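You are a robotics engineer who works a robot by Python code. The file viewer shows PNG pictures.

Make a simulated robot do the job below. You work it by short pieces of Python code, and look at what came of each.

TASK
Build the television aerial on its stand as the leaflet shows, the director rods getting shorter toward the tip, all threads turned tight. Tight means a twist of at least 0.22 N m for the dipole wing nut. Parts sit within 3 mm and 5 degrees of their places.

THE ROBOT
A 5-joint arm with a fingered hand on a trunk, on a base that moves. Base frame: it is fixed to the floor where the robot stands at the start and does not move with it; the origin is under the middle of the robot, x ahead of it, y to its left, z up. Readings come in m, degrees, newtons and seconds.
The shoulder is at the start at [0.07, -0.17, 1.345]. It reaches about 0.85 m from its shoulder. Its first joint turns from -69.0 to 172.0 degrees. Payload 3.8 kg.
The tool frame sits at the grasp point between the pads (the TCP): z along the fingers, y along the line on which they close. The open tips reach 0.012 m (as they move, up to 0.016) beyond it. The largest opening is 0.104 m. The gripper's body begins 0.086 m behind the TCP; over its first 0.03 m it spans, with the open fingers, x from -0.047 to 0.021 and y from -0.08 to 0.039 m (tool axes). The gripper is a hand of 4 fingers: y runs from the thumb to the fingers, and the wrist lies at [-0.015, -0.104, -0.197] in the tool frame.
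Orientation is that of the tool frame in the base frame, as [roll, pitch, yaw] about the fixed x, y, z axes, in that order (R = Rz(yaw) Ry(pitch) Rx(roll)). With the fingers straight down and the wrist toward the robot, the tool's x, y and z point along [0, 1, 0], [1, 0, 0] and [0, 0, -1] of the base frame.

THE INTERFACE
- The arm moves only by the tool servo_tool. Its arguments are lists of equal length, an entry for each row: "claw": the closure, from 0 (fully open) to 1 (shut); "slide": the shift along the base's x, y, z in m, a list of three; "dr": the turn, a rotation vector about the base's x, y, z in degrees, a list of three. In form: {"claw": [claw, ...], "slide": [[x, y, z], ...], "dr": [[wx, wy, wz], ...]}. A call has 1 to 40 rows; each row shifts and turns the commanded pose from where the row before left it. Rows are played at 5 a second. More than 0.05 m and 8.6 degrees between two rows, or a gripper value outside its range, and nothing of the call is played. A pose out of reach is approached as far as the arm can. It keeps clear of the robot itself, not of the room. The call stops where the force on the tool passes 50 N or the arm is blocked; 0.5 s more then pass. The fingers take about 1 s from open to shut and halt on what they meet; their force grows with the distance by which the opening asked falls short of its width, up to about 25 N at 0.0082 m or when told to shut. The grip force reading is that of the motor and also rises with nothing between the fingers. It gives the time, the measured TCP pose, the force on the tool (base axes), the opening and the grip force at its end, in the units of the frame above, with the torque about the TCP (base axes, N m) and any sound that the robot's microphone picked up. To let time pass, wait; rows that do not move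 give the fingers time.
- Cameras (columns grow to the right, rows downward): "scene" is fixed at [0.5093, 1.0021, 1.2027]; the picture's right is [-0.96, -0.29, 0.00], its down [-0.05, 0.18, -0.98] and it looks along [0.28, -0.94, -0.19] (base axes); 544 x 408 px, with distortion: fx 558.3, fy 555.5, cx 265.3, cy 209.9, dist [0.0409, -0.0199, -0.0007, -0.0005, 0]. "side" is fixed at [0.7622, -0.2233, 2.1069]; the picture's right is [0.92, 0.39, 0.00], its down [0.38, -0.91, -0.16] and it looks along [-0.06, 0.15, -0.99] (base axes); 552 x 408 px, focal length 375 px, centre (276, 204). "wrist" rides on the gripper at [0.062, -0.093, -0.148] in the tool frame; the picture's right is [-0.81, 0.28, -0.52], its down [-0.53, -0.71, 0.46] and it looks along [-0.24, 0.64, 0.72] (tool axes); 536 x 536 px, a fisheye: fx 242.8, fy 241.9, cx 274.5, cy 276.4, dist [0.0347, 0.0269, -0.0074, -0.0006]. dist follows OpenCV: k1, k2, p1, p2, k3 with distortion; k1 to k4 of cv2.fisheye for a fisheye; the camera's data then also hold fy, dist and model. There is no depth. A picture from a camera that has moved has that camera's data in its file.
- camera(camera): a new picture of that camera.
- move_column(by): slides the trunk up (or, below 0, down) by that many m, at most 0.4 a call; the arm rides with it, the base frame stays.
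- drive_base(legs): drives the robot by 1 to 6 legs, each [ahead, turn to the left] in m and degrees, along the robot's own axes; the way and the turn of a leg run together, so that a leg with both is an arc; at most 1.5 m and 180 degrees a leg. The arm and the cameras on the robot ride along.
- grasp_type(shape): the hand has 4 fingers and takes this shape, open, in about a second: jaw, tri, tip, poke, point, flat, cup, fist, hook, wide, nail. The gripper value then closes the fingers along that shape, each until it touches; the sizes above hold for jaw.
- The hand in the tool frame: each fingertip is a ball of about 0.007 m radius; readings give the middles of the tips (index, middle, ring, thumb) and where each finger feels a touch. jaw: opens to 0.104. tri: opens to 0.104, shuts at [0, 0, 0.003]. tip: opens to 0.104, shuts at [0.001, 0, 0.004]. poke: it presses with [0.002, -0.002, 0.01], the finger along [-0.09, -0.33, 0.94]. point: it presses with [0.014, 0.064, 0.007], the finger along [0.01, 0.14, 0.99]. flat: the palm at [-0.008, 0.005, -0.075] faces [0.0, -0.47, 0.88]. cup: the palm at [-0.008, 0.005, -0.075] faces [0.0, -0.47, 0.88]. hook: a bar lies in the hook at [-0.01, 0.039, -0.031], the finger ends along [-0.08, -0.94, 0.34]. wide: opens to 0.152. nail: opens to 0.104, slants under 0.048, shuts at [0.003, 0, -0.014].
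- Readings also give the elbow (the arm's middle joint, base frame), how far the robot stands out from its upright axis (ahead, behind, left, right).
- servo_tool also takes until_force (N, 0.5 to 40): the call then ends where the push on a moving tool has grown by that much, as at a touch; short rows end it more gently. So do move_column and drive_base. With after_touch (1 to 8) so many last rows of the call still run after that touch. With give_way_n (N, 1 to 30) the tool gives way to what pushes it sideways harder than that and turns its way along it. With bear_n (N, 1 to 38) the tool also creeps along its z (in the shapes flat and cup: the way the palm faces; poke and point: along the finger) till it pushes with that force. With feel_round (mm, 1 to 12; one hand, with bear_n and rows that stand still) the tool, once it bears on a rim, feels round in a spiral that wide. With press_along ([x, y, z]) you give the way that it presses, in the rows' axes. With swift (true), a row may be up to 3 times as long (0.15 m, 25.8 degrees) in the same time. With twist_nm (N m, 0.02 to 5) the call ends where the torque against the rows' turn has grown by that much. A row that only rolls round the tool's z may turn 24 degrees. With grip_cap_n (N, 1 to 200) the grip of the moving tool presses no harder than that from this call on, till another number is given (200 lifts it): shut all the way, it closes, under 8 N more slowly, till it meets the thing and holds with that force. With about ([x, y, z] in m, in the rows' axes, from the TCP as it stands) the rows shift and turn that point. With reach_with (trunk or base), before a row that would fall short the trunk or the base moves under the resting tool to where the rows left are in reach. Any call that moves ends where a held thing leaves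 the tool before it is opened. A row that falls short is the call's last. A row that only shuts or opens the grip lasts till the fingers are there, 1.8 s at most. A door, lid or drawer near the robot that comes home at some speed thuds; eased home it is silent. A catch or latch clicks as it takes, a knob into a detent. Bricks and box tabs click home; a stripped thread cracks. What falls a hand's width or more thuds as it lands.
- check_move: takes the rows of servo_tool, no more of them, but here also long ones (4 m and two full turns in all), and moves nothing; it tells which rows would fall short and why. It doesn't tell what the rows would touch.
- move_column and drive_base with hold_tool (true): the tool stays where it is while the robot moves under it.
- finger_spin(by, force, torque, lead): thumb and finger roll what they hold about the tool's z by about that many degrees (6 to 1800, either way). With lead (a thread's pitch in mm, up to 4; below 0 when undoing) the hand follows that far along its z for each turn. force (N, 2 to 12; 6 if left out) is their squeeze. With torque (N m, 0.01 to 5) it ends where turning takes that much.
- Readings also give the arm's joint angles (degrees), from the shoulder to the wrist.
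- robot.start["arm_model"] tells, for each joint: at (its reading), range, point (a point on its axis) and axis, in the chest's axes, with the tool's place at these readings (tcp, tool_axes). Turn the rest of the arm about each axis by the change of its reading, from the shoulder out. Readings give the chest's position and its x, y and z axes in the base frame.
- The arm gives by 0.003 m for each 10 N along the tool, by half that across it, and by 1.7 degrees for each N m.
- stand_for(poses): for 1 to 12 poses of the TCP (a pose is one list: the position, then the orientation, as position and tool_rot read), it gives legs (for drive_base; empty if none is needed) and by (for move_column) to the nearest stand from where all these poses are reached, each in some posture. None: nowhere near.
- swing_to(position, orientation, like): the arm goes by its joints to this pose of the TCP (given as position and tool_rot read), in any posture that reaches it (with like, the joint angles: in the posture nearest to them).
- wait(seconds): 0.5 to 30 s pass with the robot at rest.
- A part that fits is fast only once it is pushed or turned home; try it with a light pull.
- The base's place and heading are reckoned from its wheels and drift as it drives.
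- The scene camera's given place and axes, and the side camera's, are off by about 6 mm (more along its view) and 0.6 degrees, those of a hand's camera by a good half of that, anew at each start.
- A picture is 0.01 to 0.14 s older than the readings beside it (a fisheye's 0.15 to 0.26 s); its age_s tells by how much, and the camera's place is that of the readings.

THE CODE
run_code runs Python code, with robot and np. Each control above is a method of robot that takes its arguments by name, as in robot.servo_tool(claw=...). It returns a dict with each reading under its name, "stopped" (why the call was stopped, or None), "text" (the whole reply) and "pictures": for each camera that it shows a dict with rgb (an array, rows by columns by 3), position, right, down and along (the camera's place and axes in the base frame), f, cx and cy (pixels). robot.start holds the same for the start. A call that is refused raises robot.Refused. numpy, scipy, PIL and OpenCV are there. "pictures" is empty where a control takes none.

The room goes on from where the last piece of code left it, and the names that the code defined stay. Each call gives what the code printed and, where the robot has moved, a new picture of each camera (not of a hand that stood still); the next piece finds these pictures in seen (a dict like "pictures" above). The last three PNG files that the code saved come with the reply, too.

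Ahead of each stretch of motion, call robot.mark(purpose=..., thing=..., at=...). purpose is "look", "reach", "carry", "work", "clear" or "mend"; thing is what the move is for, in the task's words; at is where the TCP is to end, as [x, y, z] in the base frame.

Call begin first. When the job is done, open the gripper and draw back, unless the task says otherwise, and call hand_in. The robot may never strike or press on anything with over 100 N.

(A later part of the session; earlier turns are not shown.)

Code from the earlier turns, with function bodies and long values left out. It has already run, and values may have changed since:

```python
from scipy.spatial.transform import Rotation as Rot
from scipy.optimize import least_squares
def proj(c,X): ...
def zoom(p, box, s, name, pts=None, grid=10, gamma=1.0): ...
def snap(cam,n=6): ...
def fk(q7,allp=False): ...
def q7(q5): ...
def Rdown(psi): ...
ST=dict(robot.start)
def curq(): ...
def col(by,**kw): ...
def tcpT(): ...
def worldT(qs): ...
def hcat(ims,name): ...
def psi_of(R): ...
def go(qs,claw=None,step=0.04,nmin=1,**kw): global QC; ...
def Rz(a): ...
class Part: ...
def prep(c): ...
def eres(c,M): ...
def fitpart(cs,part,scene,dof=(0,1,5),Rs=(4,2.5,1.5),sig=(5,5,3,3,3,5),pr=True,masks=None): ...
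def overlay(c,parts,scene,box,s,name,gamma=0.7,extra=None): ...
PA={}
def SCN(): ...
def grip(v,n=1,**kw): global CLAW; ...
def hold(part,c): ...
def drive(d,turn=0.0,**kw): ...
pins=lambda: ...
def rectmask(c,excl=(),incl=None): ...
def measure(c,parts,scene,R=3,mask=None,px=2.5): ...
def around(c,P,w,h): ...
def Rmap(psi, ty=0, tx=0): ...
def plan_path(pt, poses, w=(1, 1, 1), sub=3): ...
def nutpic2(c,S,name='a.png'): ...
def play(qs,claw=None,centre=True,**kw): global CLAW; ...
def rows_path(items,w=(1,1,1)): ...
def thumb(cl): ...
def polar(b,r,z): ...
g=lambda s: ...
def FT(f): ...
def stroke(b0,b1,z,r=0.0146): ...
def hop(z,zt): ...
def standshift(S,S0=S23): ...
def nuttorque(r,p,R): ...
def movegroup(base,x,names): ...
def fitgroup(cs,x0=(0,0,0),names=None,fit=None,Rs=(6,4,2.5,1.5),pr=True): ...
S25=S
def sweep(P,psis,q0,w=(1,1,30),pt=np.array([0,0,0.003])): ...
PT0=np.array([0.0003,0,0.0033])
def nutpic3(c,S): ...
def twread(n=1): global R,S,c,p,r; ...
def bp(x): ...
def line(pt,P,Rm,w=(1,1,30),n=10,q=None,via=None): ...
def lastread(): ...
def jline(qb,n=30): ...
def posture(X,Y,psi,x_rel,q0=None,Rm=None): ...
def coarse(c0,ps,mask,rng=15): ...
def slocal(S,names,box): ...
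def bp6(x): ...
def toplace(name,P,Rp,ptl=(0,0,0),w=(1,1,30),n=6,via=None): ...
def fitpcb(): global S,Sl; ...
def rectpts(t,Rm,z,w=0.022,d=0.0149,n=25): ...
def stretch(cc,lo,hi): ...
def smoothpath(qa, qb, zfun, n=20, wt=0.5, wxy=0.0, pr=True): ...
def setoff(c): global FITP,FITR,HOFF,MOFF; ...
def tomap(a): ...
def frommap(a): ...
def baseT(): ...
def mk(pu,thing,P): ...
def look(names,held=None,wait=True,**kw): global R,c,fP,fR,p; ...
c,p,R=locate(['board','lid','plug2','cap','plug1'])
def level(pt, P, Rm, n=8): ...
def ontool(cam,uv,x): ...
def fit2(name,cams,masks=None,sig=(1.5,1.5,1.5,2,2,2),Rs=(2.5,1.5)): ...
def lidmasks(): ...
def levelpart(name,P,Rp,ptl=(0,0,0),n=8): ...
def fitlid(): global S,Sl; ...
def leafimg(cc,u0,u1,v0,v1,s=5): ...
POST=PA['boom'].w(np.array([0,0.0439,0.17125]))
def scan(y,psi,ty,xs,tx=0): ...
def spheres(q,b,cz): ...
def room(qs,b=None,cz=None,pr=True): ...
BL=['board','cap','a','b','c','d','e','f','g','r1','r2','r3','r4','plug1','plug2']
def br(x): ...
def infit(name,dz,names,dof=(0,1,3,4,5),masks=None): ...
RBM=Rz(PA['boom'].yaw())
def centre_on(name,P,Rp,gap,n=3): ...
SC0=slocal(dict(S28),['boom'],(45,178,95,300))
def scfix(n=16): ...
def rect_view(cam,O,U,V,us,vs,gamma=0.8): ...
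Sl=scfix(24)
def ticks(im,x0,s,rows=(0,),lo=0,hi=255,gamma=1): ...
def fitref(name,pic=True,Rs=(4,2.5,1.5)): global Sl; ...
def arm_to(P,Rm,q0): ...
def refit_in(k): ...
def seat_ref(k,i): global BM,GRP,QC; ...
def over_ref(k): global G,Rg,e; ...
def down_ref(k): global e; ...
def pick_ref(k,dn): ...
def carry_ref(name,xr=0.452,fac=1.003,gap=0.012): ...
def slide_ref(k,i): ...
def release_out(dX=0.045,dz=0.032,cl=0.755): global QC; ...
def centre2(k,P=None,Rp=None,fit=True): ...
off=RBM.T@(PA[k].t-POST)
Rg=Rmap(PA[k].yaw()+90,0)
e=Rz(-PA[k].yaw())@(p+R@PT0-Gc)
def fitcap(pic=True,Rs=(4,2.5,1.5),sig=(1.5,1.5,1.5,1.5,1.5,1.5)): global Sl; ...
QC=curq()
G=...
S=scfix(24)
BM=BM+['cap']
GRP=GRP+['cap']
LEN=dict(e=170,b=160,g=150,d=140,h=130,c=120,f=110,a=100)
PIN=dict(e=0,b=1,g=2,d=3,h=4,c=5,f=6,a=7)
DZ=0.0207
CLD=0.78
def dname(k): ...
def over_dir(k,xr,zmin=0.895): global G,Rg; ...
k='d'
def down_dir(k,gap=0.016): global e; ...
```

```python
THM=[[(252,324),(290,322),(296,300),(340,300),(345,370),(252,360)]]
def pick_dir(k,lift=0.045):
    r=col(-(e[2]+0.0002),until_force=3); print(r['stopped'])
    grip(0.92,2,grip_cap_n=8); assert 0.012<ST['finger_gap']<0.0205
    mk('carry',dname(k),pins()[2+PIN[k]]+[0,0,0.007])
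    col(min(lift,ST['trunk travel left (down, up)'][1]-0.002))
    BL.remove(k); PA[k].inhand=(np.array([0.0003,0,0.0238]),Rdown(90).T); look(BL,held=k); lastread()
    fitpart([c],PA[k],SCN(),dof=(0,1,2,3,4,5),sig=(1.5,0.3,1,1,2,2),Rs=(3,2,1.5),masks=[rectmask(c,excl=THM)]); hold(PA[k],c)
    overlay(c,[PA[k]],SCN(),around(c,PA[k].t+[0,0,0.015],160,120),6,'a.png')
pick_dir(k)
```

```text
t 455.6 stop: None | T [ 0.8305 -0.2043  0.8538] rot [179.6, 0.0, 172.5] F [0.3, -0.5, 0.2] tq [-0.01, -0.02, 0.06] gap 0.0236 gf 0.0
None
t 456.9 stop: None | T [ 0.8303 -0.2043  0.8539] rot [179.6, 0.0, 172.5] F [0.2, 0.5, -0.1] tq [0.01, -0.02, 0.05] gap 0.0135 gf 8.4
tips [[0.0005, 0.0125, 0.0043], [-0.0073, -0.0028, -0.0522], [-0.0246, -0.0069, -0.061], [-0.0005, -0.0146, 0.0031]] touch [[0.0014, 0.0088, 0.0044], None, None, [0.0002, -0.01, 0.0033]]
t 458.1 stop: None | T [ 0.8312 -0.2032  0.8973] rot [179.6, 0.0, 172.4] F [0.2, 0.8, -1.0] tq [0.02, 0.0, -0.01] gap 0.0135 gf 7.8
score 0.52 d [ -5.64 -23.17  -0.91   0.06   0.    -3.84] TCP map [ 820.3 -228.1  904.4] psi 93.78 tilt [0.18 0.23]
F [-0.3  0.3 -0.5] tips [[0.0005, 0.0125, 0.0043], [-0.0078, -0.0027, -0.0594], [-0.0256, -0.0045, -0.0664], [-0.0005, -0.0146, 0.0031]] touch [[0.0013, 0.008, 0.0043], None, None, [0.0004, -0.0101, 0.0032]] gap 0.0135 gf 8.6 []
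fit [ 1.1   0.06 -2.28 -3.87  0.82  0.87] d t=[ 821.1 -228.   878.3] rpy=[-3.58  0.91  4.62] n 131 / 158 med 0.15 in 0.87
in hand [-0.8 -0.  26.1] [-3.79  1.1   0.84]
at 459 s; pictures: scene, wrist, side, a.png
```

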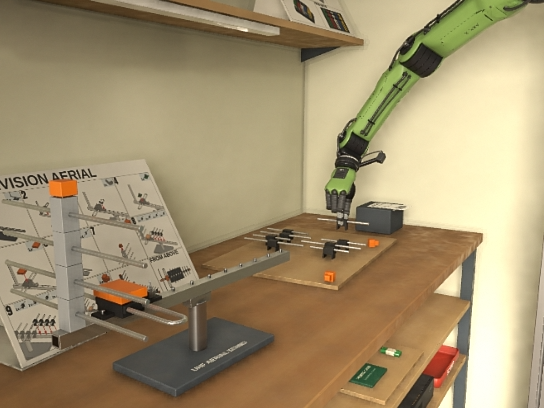

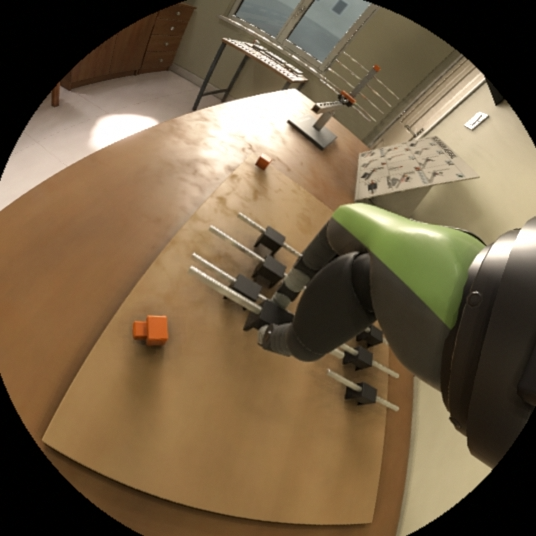

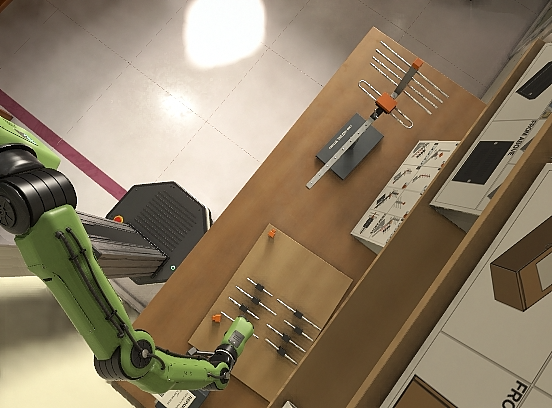

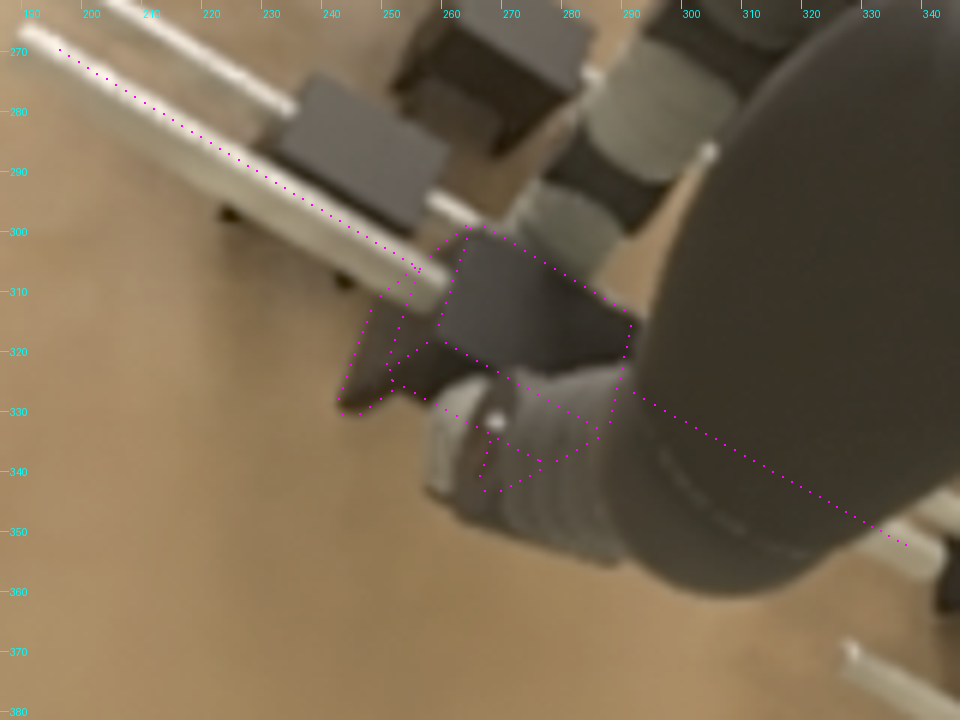

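```python
ZB=0.012   # bridge underside in the director's frame
def seatP(k): 
    P=pins()[2+PIN[k]].copy(); P[2]=PA['boom'].t[2]-ZB; return P
def carry_dir(k,xr=0.535,gap=0.034,fac=0.995):
    PA[k].inhand=(PA[k].inhand[0],Rdown(90).T)
    h=PA[k].inhand; Rt=RBM@h[1].T; T=seatP(k)-Rt@h[0]
    q,z,d,xy=posture(T[0],T[1],0,xr,q0=[-54,120,80,6,124],Rm=Rt); qs=jline(q,20); W_=worldT(qs)
    z0=fk(q7(QC))[0][2]
    if W_[:,2].min()<W_[0,2]-0.003: qs=smoothpath(QC,q,lambda t:z0-0.001,pr=False); W_=worldT(qs)
    print(np.round(q),round(z,3),round(d,3),np.round(W_[::4],3).tolist()); m=room(qs); assert m['shelf']>0.025 and m['leaf']>0.06
    M_=np.array([tomap(w) for w in W_]); near=M_[:,1]>0.20; assert (not near.any()) or M_[near,2].min()>0.988,M_[near]
    r=go(qs,step=0.035); assert r['stopped'] is None
    need=T[2]+gap-tomap(tcpT())[2]; print('need',round(need,3))
    if need>0.004: col(need)
    if abs(d)>0.012: drive(d*fac)
    if need<-0.01: col(need)
    look(BM,held=k)
carry_dir(k)
print('off',np.round(RBM.T@(PA[k].t-seatP(k))*1000,1))
im=overlay(c,[PA[k],PA['boom']],SCN(),(150,250,330,470),5,'a.png',extra=None); zoom(c,(150,250,330,470),5,'b.png',pts=proj(c,pins()))
```

```text
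[-55. 123.  82.   5. 127.] -0.317 0.14 [[0.83, -0.204, 0.898], [0.867, -0.09, 0.949], [0.87, 0.024, 1.004], [0.842, 0.129, 1.058], [0.787, 0.219, 1.106], [0.711, 0.288, 1.144]]
room {'shelf': 0.04, 'leaf': 0.187, 'wall': 0.222, 'back': 0.222}
centred by [ 0.2  0.4 -0.4]
t 462.9 stop: None | T [0.7139 0.2871 1.1441] rot [-179.8, 0.1, 164.5] F [0.2, -0.5, 0.2] tq [0.02, 0.03, 0.01] gap 0.0135 gf 8.0
joints off plan [-0.2366  0.1262 -0.4939  0.5629 -0.1436]
need -0.158
t 464.9 stop: None | T [0.7014 0.4275 1.1439] rot [-179.8, -0.1, 164.5] F [0.1, 0.2, 0.4] tq [-0.02, -0.01, -0.01] gap 0.0135 gf 8.1
base T [ 0.2309 -0.1385  1.4614] heading 93.72
t 467.3 stop: None | T [0.7027 0.4277 0.9856] rot [-179.8, 0.0, 164.5] F [-0.8, 0.0, -0.2] tq [0.02, 0.0, -0.01] gap 0.0125 gf 8.4
score 0.51 d [ 41.56 -15.6   -1.63  -0.49  -0.32  -3.95] TCP map [739.6 412.1 990.8] psi 85.68 tilt [ 0.47 -0.78]
off [ 6.6  2.9 32.5]
at 468 s; pictures: scene, wrist, side, a.png, b.png
```

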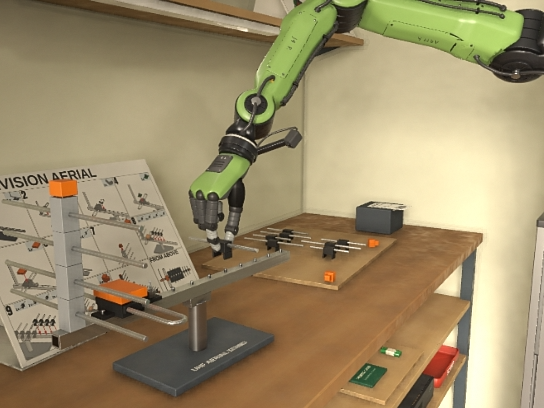

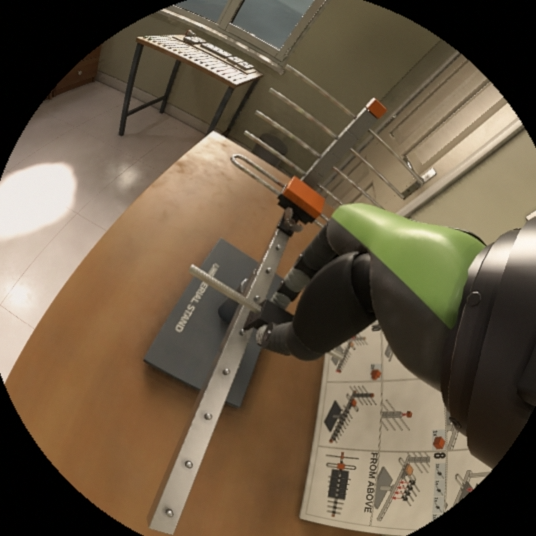

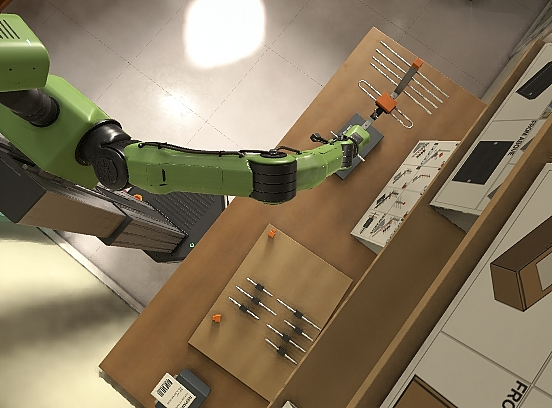

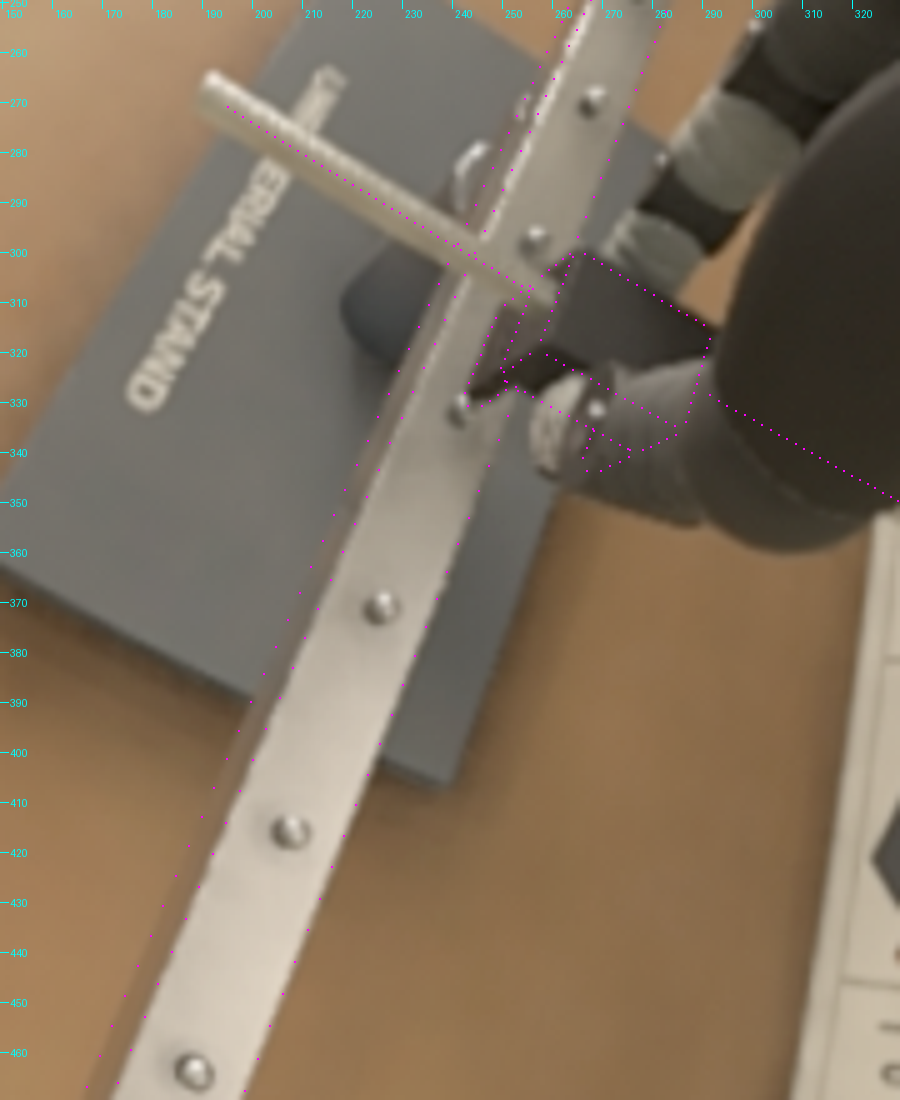

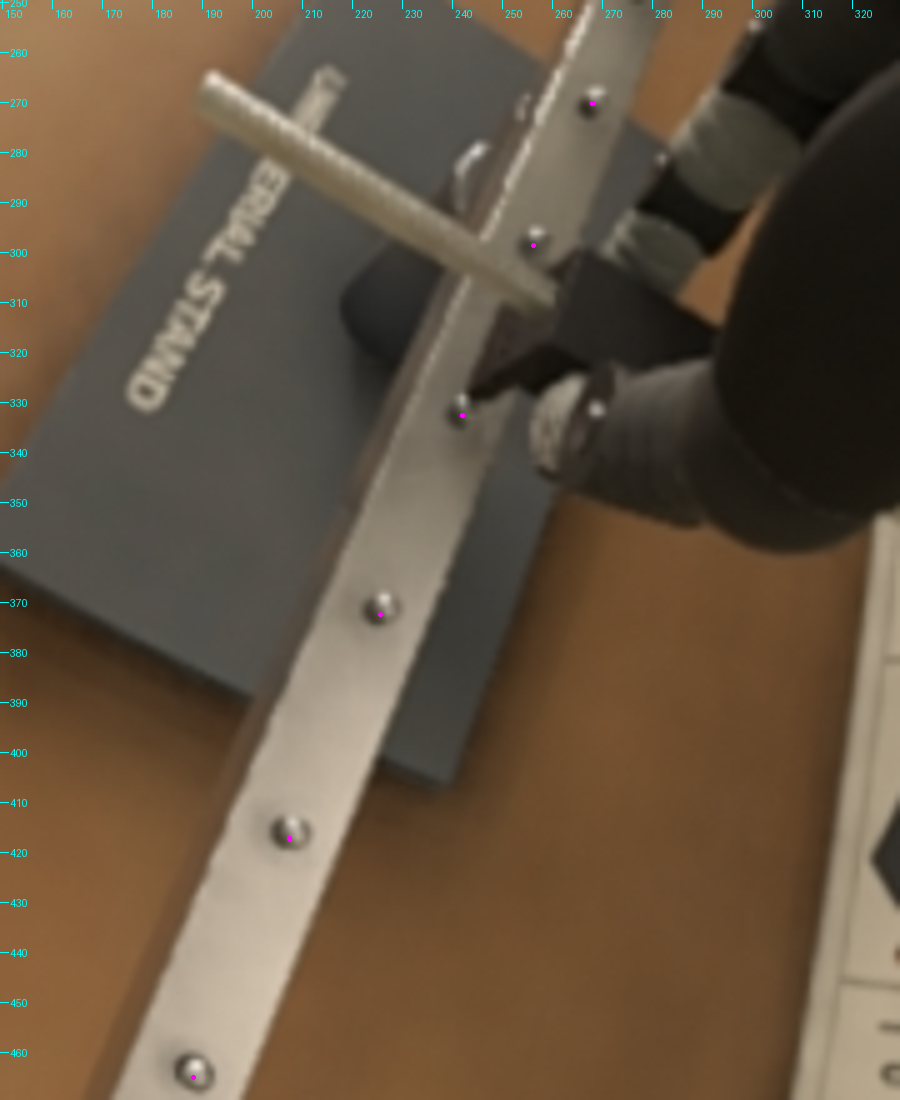

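```python
from scipy.ndimage import map_coordinates, gaussian_filter
def pinfit(c,idx,pr=True,rad=0.0026,zc=0.003):
    im=gaussian_filter(np.asarray(c.get('rgbf',c['rgb']),float).mean(2),0.5); B=PA['boom']; out={}
    th=np.linspace(0,2*np.pi,32,endpoint=False); U=np.c_[np.cos(th),np.sin(th)]
    for i in idx:
        y0=(-120.4-38.05*i)*1e-3; P0=B.w([0,y0,zc]); v=P0-c['position']; v/=np.linalg.norm(v); e1=np.cross(v,RBM[:,1]); e1/=np.linalg.norm(e1); e2=np.cross(v,e1)
        ring=U[:,:1]*e1+U[:,1:]*e2; best=(-1e9,)
        for dx in np.arange(-2,2.01,0.2):
            for dy in np.arange(-3,3.01,0.2):
                P=B.w([dx*1e-3,y0+dy*1e-3,zc]); a=proj(c,P+ring*(rad-0.0006)); b=proj(c,P+ring*(rad+0.0009))
                d=map_coordinates(im,[b[:,1],b[:,0]],order=1)-map_coordinates(im,[a[:,1],a[:,0]],order=1)
                s=np.sign(d).dot(np.sqrt(np.abs(d)))/len(d)
                if s>best[0]: best=(s,dx,dy)
        out[i]=np.array(best[1:])
        if pr: print('pin',i+1,np.round(best,2))
    return out
o=pinfit(c,[1,2,4,5,6,7])
lastread()
```

```text
pin 2 [ 5.14 -0.6  -2.  ]
pin 3 [ 4.42 -0.2  -1.2 ]
pin 5 [ 4.88 -1.4  -0.8 ]
pin 6 [ 5.17 -2.   -0.6 ]
pin 7 [ 6.19 -0.2   0.8 ]
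pin 8 [ 4.15 -0.2   0.6 ]
F [-0.  -0.2 -0.3] tips [[0.0005, 0.0125, 0.0043], [-0.0078, -0.0016, -0.0589], [-0.0254, -0.0034, -0.0655], [0.0011, -0.0146, 0.0042]] touch [[0.0012, 0.0084, 0.0045], None, None, [0.0008, -0.0101, 0.0028]] gap 0.0125 gf 8.5 []
at 468 s; pictures: none, as the robot has not moved
```

```python
from PIL import Image, ImageDraw
def rect_patch(c,P0,Rm,half=(0.012,0.012),s=20,gamma=0.8,grid=True):
    # orthographic re-sample on the plane through P0 (axes Rm x,y); s px per mm; y up
    nx,ny=int(half[0]*2000*s),int(half[1]*2000*s); X,Y=np.meshgrid((np.arange(nx)-nx/2+0.5)/s,-(np.arange(ny)-ny/2+0.5)/s)
    P=P0+np.c_[X.ravel(),Y.ravel(),np.zeros(X.size)]@Rm.T*1e-3; uv=proj(c,P); im=np.asarray(c.get('rgbf',c['rgb']),float)
    out=np.stack([map_coordinates(im[...,j],[uv[:,1],uv[:,0]],order=3,mode='nearest') for j in range(3)],1).reshape(ny,nx,3)
    out=(np.clip(out/255,0,1)**gamma*255).astype(np.uint8); I=Image.fromarray(out); d=ImageDraw.Draw(I)
    if grid:
        for t in range(-int(half[0]*1000),int(half[0]*1000)+1): d.line([(nx/2+t*s,ny/2-2),(nx/2+t*s,ny/2+2)],fill=(255,0,255))
        for t in range(-int(half[1]*1000),int(half[1]*1000)+1): d.line([(nx/2-2,ny/2-t*s),(nx/2+2,ny/2-t*s)],fill=(255,0,255))
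    return I
hcat([rect_patch(c,PA['boom'].w([0,(-120.4-38.05*i)*1e-3,0.002]),RBM,half=(0.011,0.011),s=12) for i in (1,2,4,5,6,7)],'a.png')
S=scfix(24); u,v=proj(S,seatP(k))[0]; zoom(S,(int(u)-45,int(v)-60,int(u)+45,int(v)+20),11,'b.png',pts=proj(S,pins()),gamma=0.6)
```

```text
at 468 s; pictures: a.png, b.png
```

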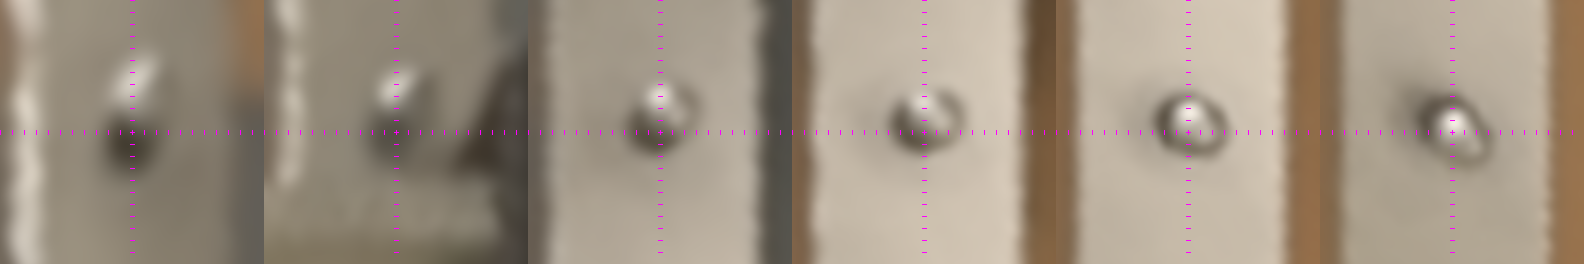

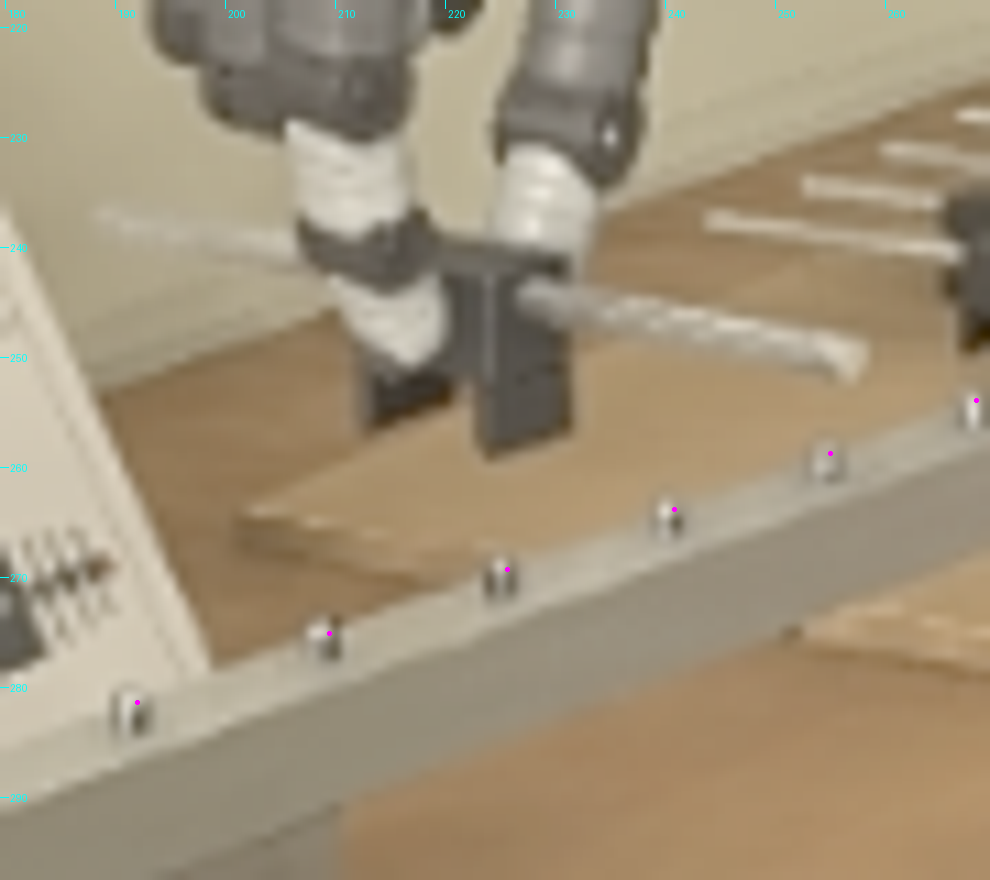

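```python
pins=lambda: PA['boom'].w(np.array([(0,-0.9,4),(0,-78.9,6.5)]+[(0,-119.6-38.05*i,2.7) for i in range(8)])*1e-3)
obs=np.array([(191.5,282.3),(209,275.6),(225,270),(240.3,264.4),(254.6,259.5),(267.9,254.6)])
pr_=proj(S,pins()[3:9]); print(np.round(obs-pr_,2)); 
S2=dict(S); overlay(S,[PA['boom']],SCN(),(150,235,300,315),8,'a.png')
```

```text
[[-0.14  0.48]
 [-0.08  0.07]
 [-0.33  0.33]
 [-0.2   0.2 ]
 [-0.1   0.41]
 [-0.13  0.31]]
at 468 s; pictures: a.png
```

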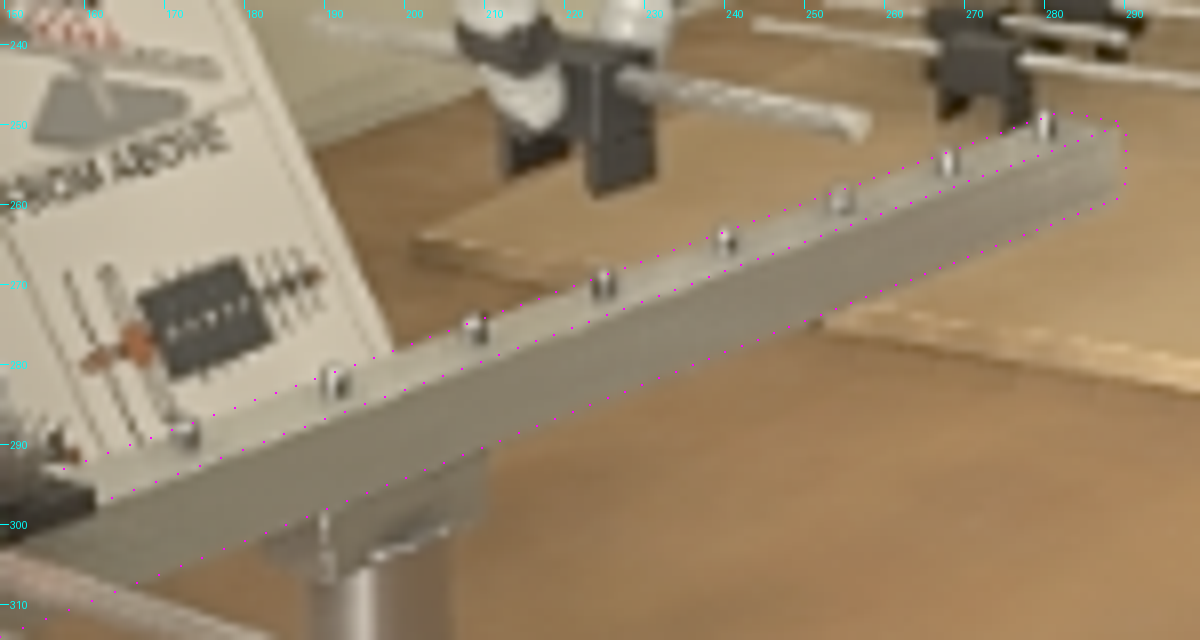

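```python
import copy
DBOX=[(-12.6,12.6,-9.05,9.05,12,26.2),(-12.6,-9.6,-9.05,9.05,0,12),(9.6,12.6,-9.05,9.05,0,12)]; RODZ=22.0
def dirtemp(k,cam,both=True):
    P_=PA[k]; o=P_.l(cam['position'])*1000; v=o-np.array([0,0,RODZ]); s=np.cross([1,0,0],v); s/=np.linalg.norm(s); L=LEN[k]/2; segs=[]
    for a,b in ([(-L+2,-15),(15,L-2)] if both else [(-L+2,-15)]):
        for sg in (-1,1): segs.append(np.r_[np.array([a,0,RODZ])+sg*2.5*s,np.array([b,0,RODZ])+sg*2.5*s])
    T=Part(k,P_.t*1000,boxes=DBOX,segs=segs,R=P_.R.copy()); return T
def fitdir(k,cams,masks,sig=(1.5,1.5,1.5,1.5,2,2),Rs=(3,2,1.5),pr=True):
    P_=PA[k]; t0,R0=P_.t.copy(),P_.R.copy(); x=np.zeros(6)+1e-6; Ts=[dirtemp(k,cm) for cm in cams]; piv=np.array([0,0,0.0205]); others=[q for q in SCN() if q is not P_]
    def setx(x):
        Rn=Rot.from_rotvec(np.radians(x[3:])).as_matrix()@R0; t=t0+R0@piv+x[:3]*1e-3-Rn@piv
        for T in Ts+[P_]: T.t=t.copy(); T.R=Rn
    for R_ in Rs:
        setx(x); Ms=[measure(cm,[T],others+[T],R_,m,px=1.2) for cm,T,m in zip(cams,Ts,masks)]
        def f(x): setx(x); return np.concatenate([eres(cm,M)/(R_/5) for cm,M in zip(cams,Ms)]+[x/np.array(sig)])
        x=least_squares(f,x,loss='cauchy',f_scale=1.2).x
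    setx(x)
    if pr: print('fit',np.round(x,2),[('n',len(eres(cm,M)),'med %.2f'%np.median(np.abs(eres(cm,M)))) for cm,M in zip(cams,Ms)])
    return Ts
def sboom(n=24):
    S_=snap('scene',n); cc=dict(SC0); cc.update(rgb=S_['rgb'],rgbf=S_['rgbf']); cc.pop('feat',None); cc.pop('G',None); cc['cx']=cc['cx']-0.16; cc['cy']=cc['cy']+0.25; return prep(cc)
def meas_dir(k,Rs=(3,2,1.5),sig=(1.5,1.5,1.5,1.5,2,2)):
    global Sl,off
    Sl=sboom(); P_=PA[k]; tips=np.array(ST['fingertips']); ui,vi=proj(Sl,p+R@tips[0])[0]; ut,vt=proj(Sl,p+R@tips[3])[0]
    ms=rectmask(Sl,excl=[[(ui-12,vi-30),(ui+5.5,vi-30),(ui+5.5,vi+5.5),(ui-12,vi+5.5)],[(ut-6,vt-30),(ut+9,vt-30),(ut+9,vt-5),(ut-6,vt-5)]])
    mw=rectmask(c,excl=[[(254,324),(290,320),(294,300),(345,290),(345,370),(254,360)]])
    Ts=fitdir(k,[c,Sl],[mw,ms],Rs=Rs,sig=sig); hold(P_,c)
    off=RBM.T@(P_.w([0,0,ZB])-seatP(k)-[0,0,ZB]); offl=RBM.T@(P_.t-seatP(k))
    print('hole vs pin',np.round(off*1000,2),'legs',np.round(offl*1000,2),'rot',np.round(Rot.from_matrix(RBM.T@P_.R).as_euler('xyz',degrees=True),2))
    oth=[q for q in SCN() if q is not P_]
    hcat([overlay(c,[Ts[0],PA['boom']],oth+[Ts[0]],around(c,P_.t+[-0.008,0,0.012],110,110),7,None),overlay(Sl,[Ts[1],PA['boom']],oth+[Ts[1]],around(Sl,P_.t+[-0.005,0,0.008],64,64),12,None)],'a.png')
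meas_dir(k); meas_dir(k,Rs=(2,1.5))
```

```text
fit [-1.03 -0.48  2.64 -3.48 -0.67  0.36] [('n', 245, 'med 0.42'), ('n', 121, 'med 0.45')]
in hand [-0.2 -1.8 23.4] [-3.42 -0.92  0.41]
hole vs pin [ 5.64  1.24 35.12] legs [ 5.94  0.37 35.16] rot [-4.17 -1.44  0.53]
fit [-0.07 -0.77  0.96  6.23  1.08  0.48] [('n', 244, 'med 0.38'), ('n', 128, 'med 0.23')]
in hand [ 0.4 -0.4 22.5] [2.73 0.55 0.84]
hole vs pin [ 5.39  1.37 36.07] legs [ 5.38  1.79 36.07] rot [1.98 0.04 0.94]
at 468 s; pictures: a.png
```

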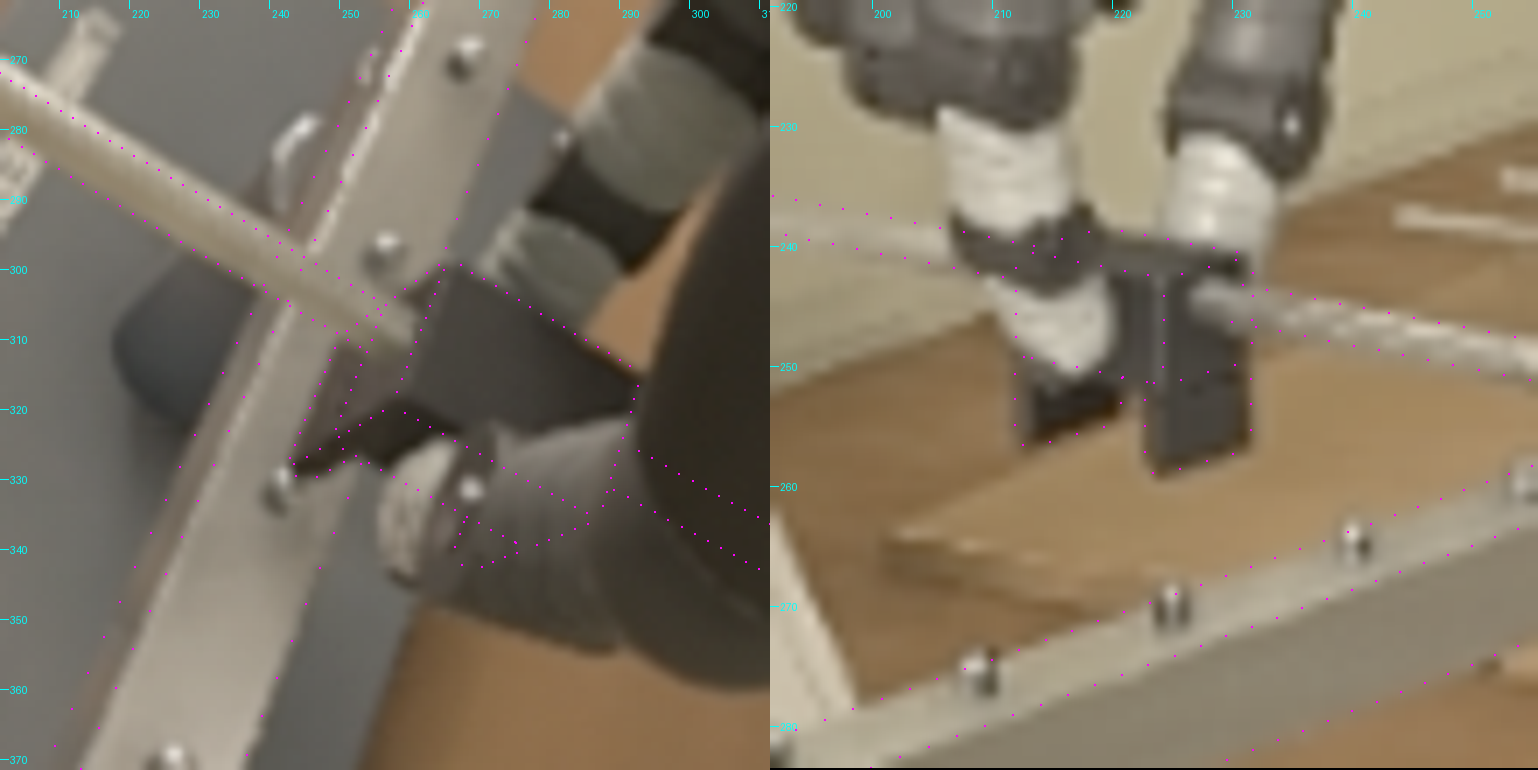

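```python
def unroll(k,f=0.0):
    P_=PA[k]; piv=P_.w([0,0,ZB]); a=Rot.from_matrix(P_.R).as_euler('xyz',degrees=True); P_.R=Rot.from_euler('xyz',[a[0]*f,a[1],a[2]],degrees=True).as_matrix(); P_.t=piv-P_.R@np.array([0,0,ZB]); hold(P_,c)
def centre_dir(k,gap=0.0145,bias=(0,0,0)):
    P=seatP(k)+RBM@np.array(bias)*1e-3; qs,z=levelpart(k,P,RBM,n=3); print('gap after',round((z-P[2])*1000,1),np.round(qs[-1]-qs[0],1))
    if z-P[2]<gap-0.001: qs=toplace(k,P+[0,0,gap-0.001],RBM,n=3); z=P[2]+gap-0.001
    go(qs,nmin=2)
    if z-P[2]-gap>0.003: col(-(z-P[2]-gap))
    look(BM,held=k); meas_dir(k,sig=(1.5,1.5,1.5,0.3,2,2),Rs=(2.5,1.5,1.5))
unroll(k); centre_dir(k)
```

```text
in hand [ 0.4 -0.8 22.5] [0.75 0.55 0.84]
gap after 30.9 [-0.5  0.4  1.4 -2.2  1.1]
t 468.5 stop: None | T [0.6965 0.4268 0.9811] rot [-179.9, 0.1, 163.8] F [-0.2, 0.2, -1.3] tq [0.0, 0.02, 0.01] gap 0.0125 gf 8.3
joints off plan [-0.178   0.1661 -0.4177  0.6148 -0.2511]
t 469.4 stop: None | T [0.6982 0.427  0.9653] rot [-179.9, 0.0, 163.8] F [-0.1, 0.3, 0.6] tq [0.02, 0.01, 0.02] gap 0.0125 gf 7.5
score 0.49 d [ 40.73 -16.3   -2.38  -0.36  -0.34  -3.87] TCP map [734.3 410.1 969.3] psi 84.95 tilt [ 0.61 -0.7 ]
fit [ 0.12 -0.05 -0.45  1.88 -0.01 -0.09] [('n', 240, 'med 0.37'), ('n', 132, 'med 0.26')]
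in hand [ 0.3 -0.2 22.9] [2.63 0.69 0.74]
hole vs pin [ 0.36 -0.72 14.08] legs [ 0.35 -0.31 14.08] rot [1.98 0.03 0.11]
at 470 s; pictures: scene, wrist, side, a.png
```

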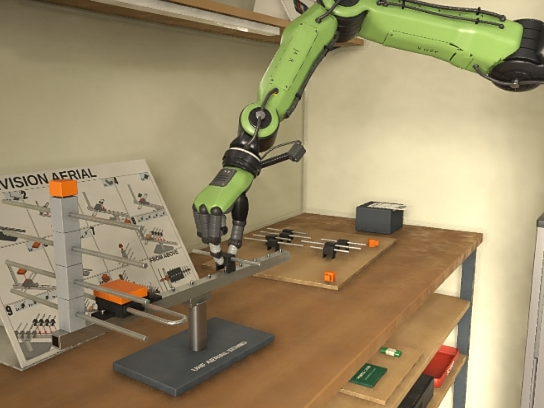

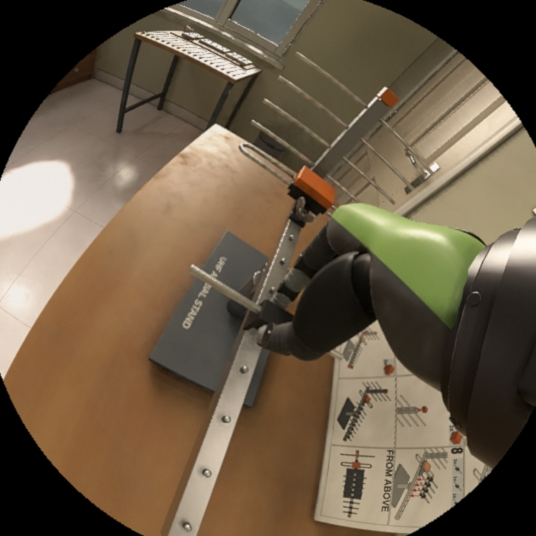

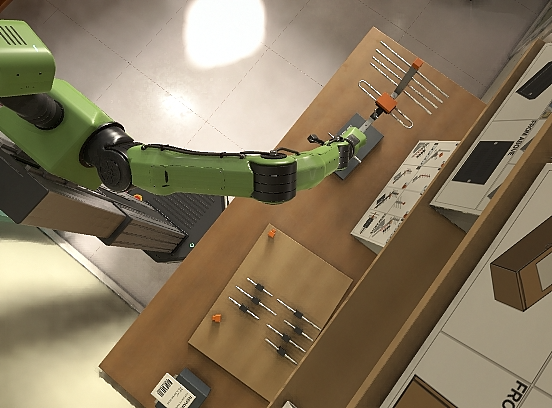

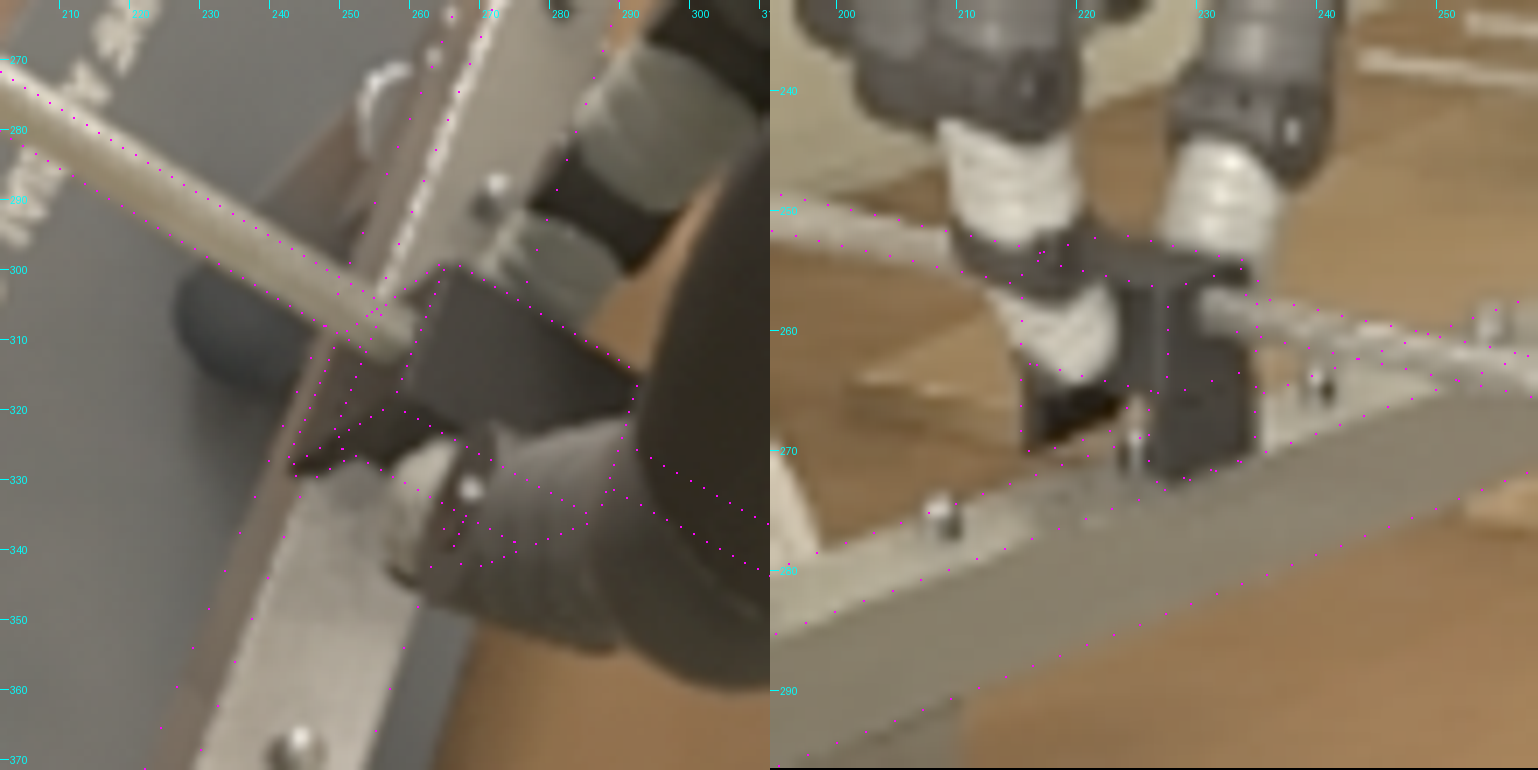

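```python
def lower_dir(k,f=3,extra=0.003):
    global QC
    z0=tcpT()[2]; r=col(-(off[2]+extra),until_force=f); print('down',(z0-tcpT()[2])*1000); lastread()
    QC=curq(); look(BM,held=k,wait=False); meas_dir(k,sig=(1.5,1.5,1.5,1,2,2),Rs=(2.5,1.5,1.5))
lower_dir(k)
```

```text
t 471.7 stop: the force on the tool changed by as much as was asked; the commanded pose is now the measured one | T [0.6964 0.4274 0.9495] rot [-180.0, -0.1, 163.8] F [-1.8, -0.6, 1.9] tq [0.05, 0.01, -0.01] gap 0.0136 gf 8.3
down 15.39999999999997
F [-1.6 -1.   1.9] tips [[0.0005, 0.0125, 0.0043], [-0.0078, -0.0016, -0.0589], [-0.0254, -0.0034, -0.0655], [0.0003, -0.0157, 0.0029]] touch [[0.0011, 0.0077, 0.0042], None, None, [-0.0003, -0.0104, 0.0028]] gap 0.0136 gf 8.3 ['heard: snap']
score 0.47 d [ 41.77 -17.75  -1.13  -0.36  -0.51  -3.82] TCP map [733.6 410.3 955.6] psi 85.15 tilt [ 0.46 -0.36]
fit [ 0.14 -0.21  0.66 -1.71  0.31  1.22] [('n', 226, 'med 0.52'), ('n', 124, 'med 0.30')]
in hand [ 0.2 -1.  22.3] [0.91 0.88 1.95]
hole vs pin [-0.21 -1.02  1.09] legs [-0.3 -0.9  1.1] rot [0.57 0.41 1.52]
at 472 s; pictures: scene, wrist, side, a.png
```

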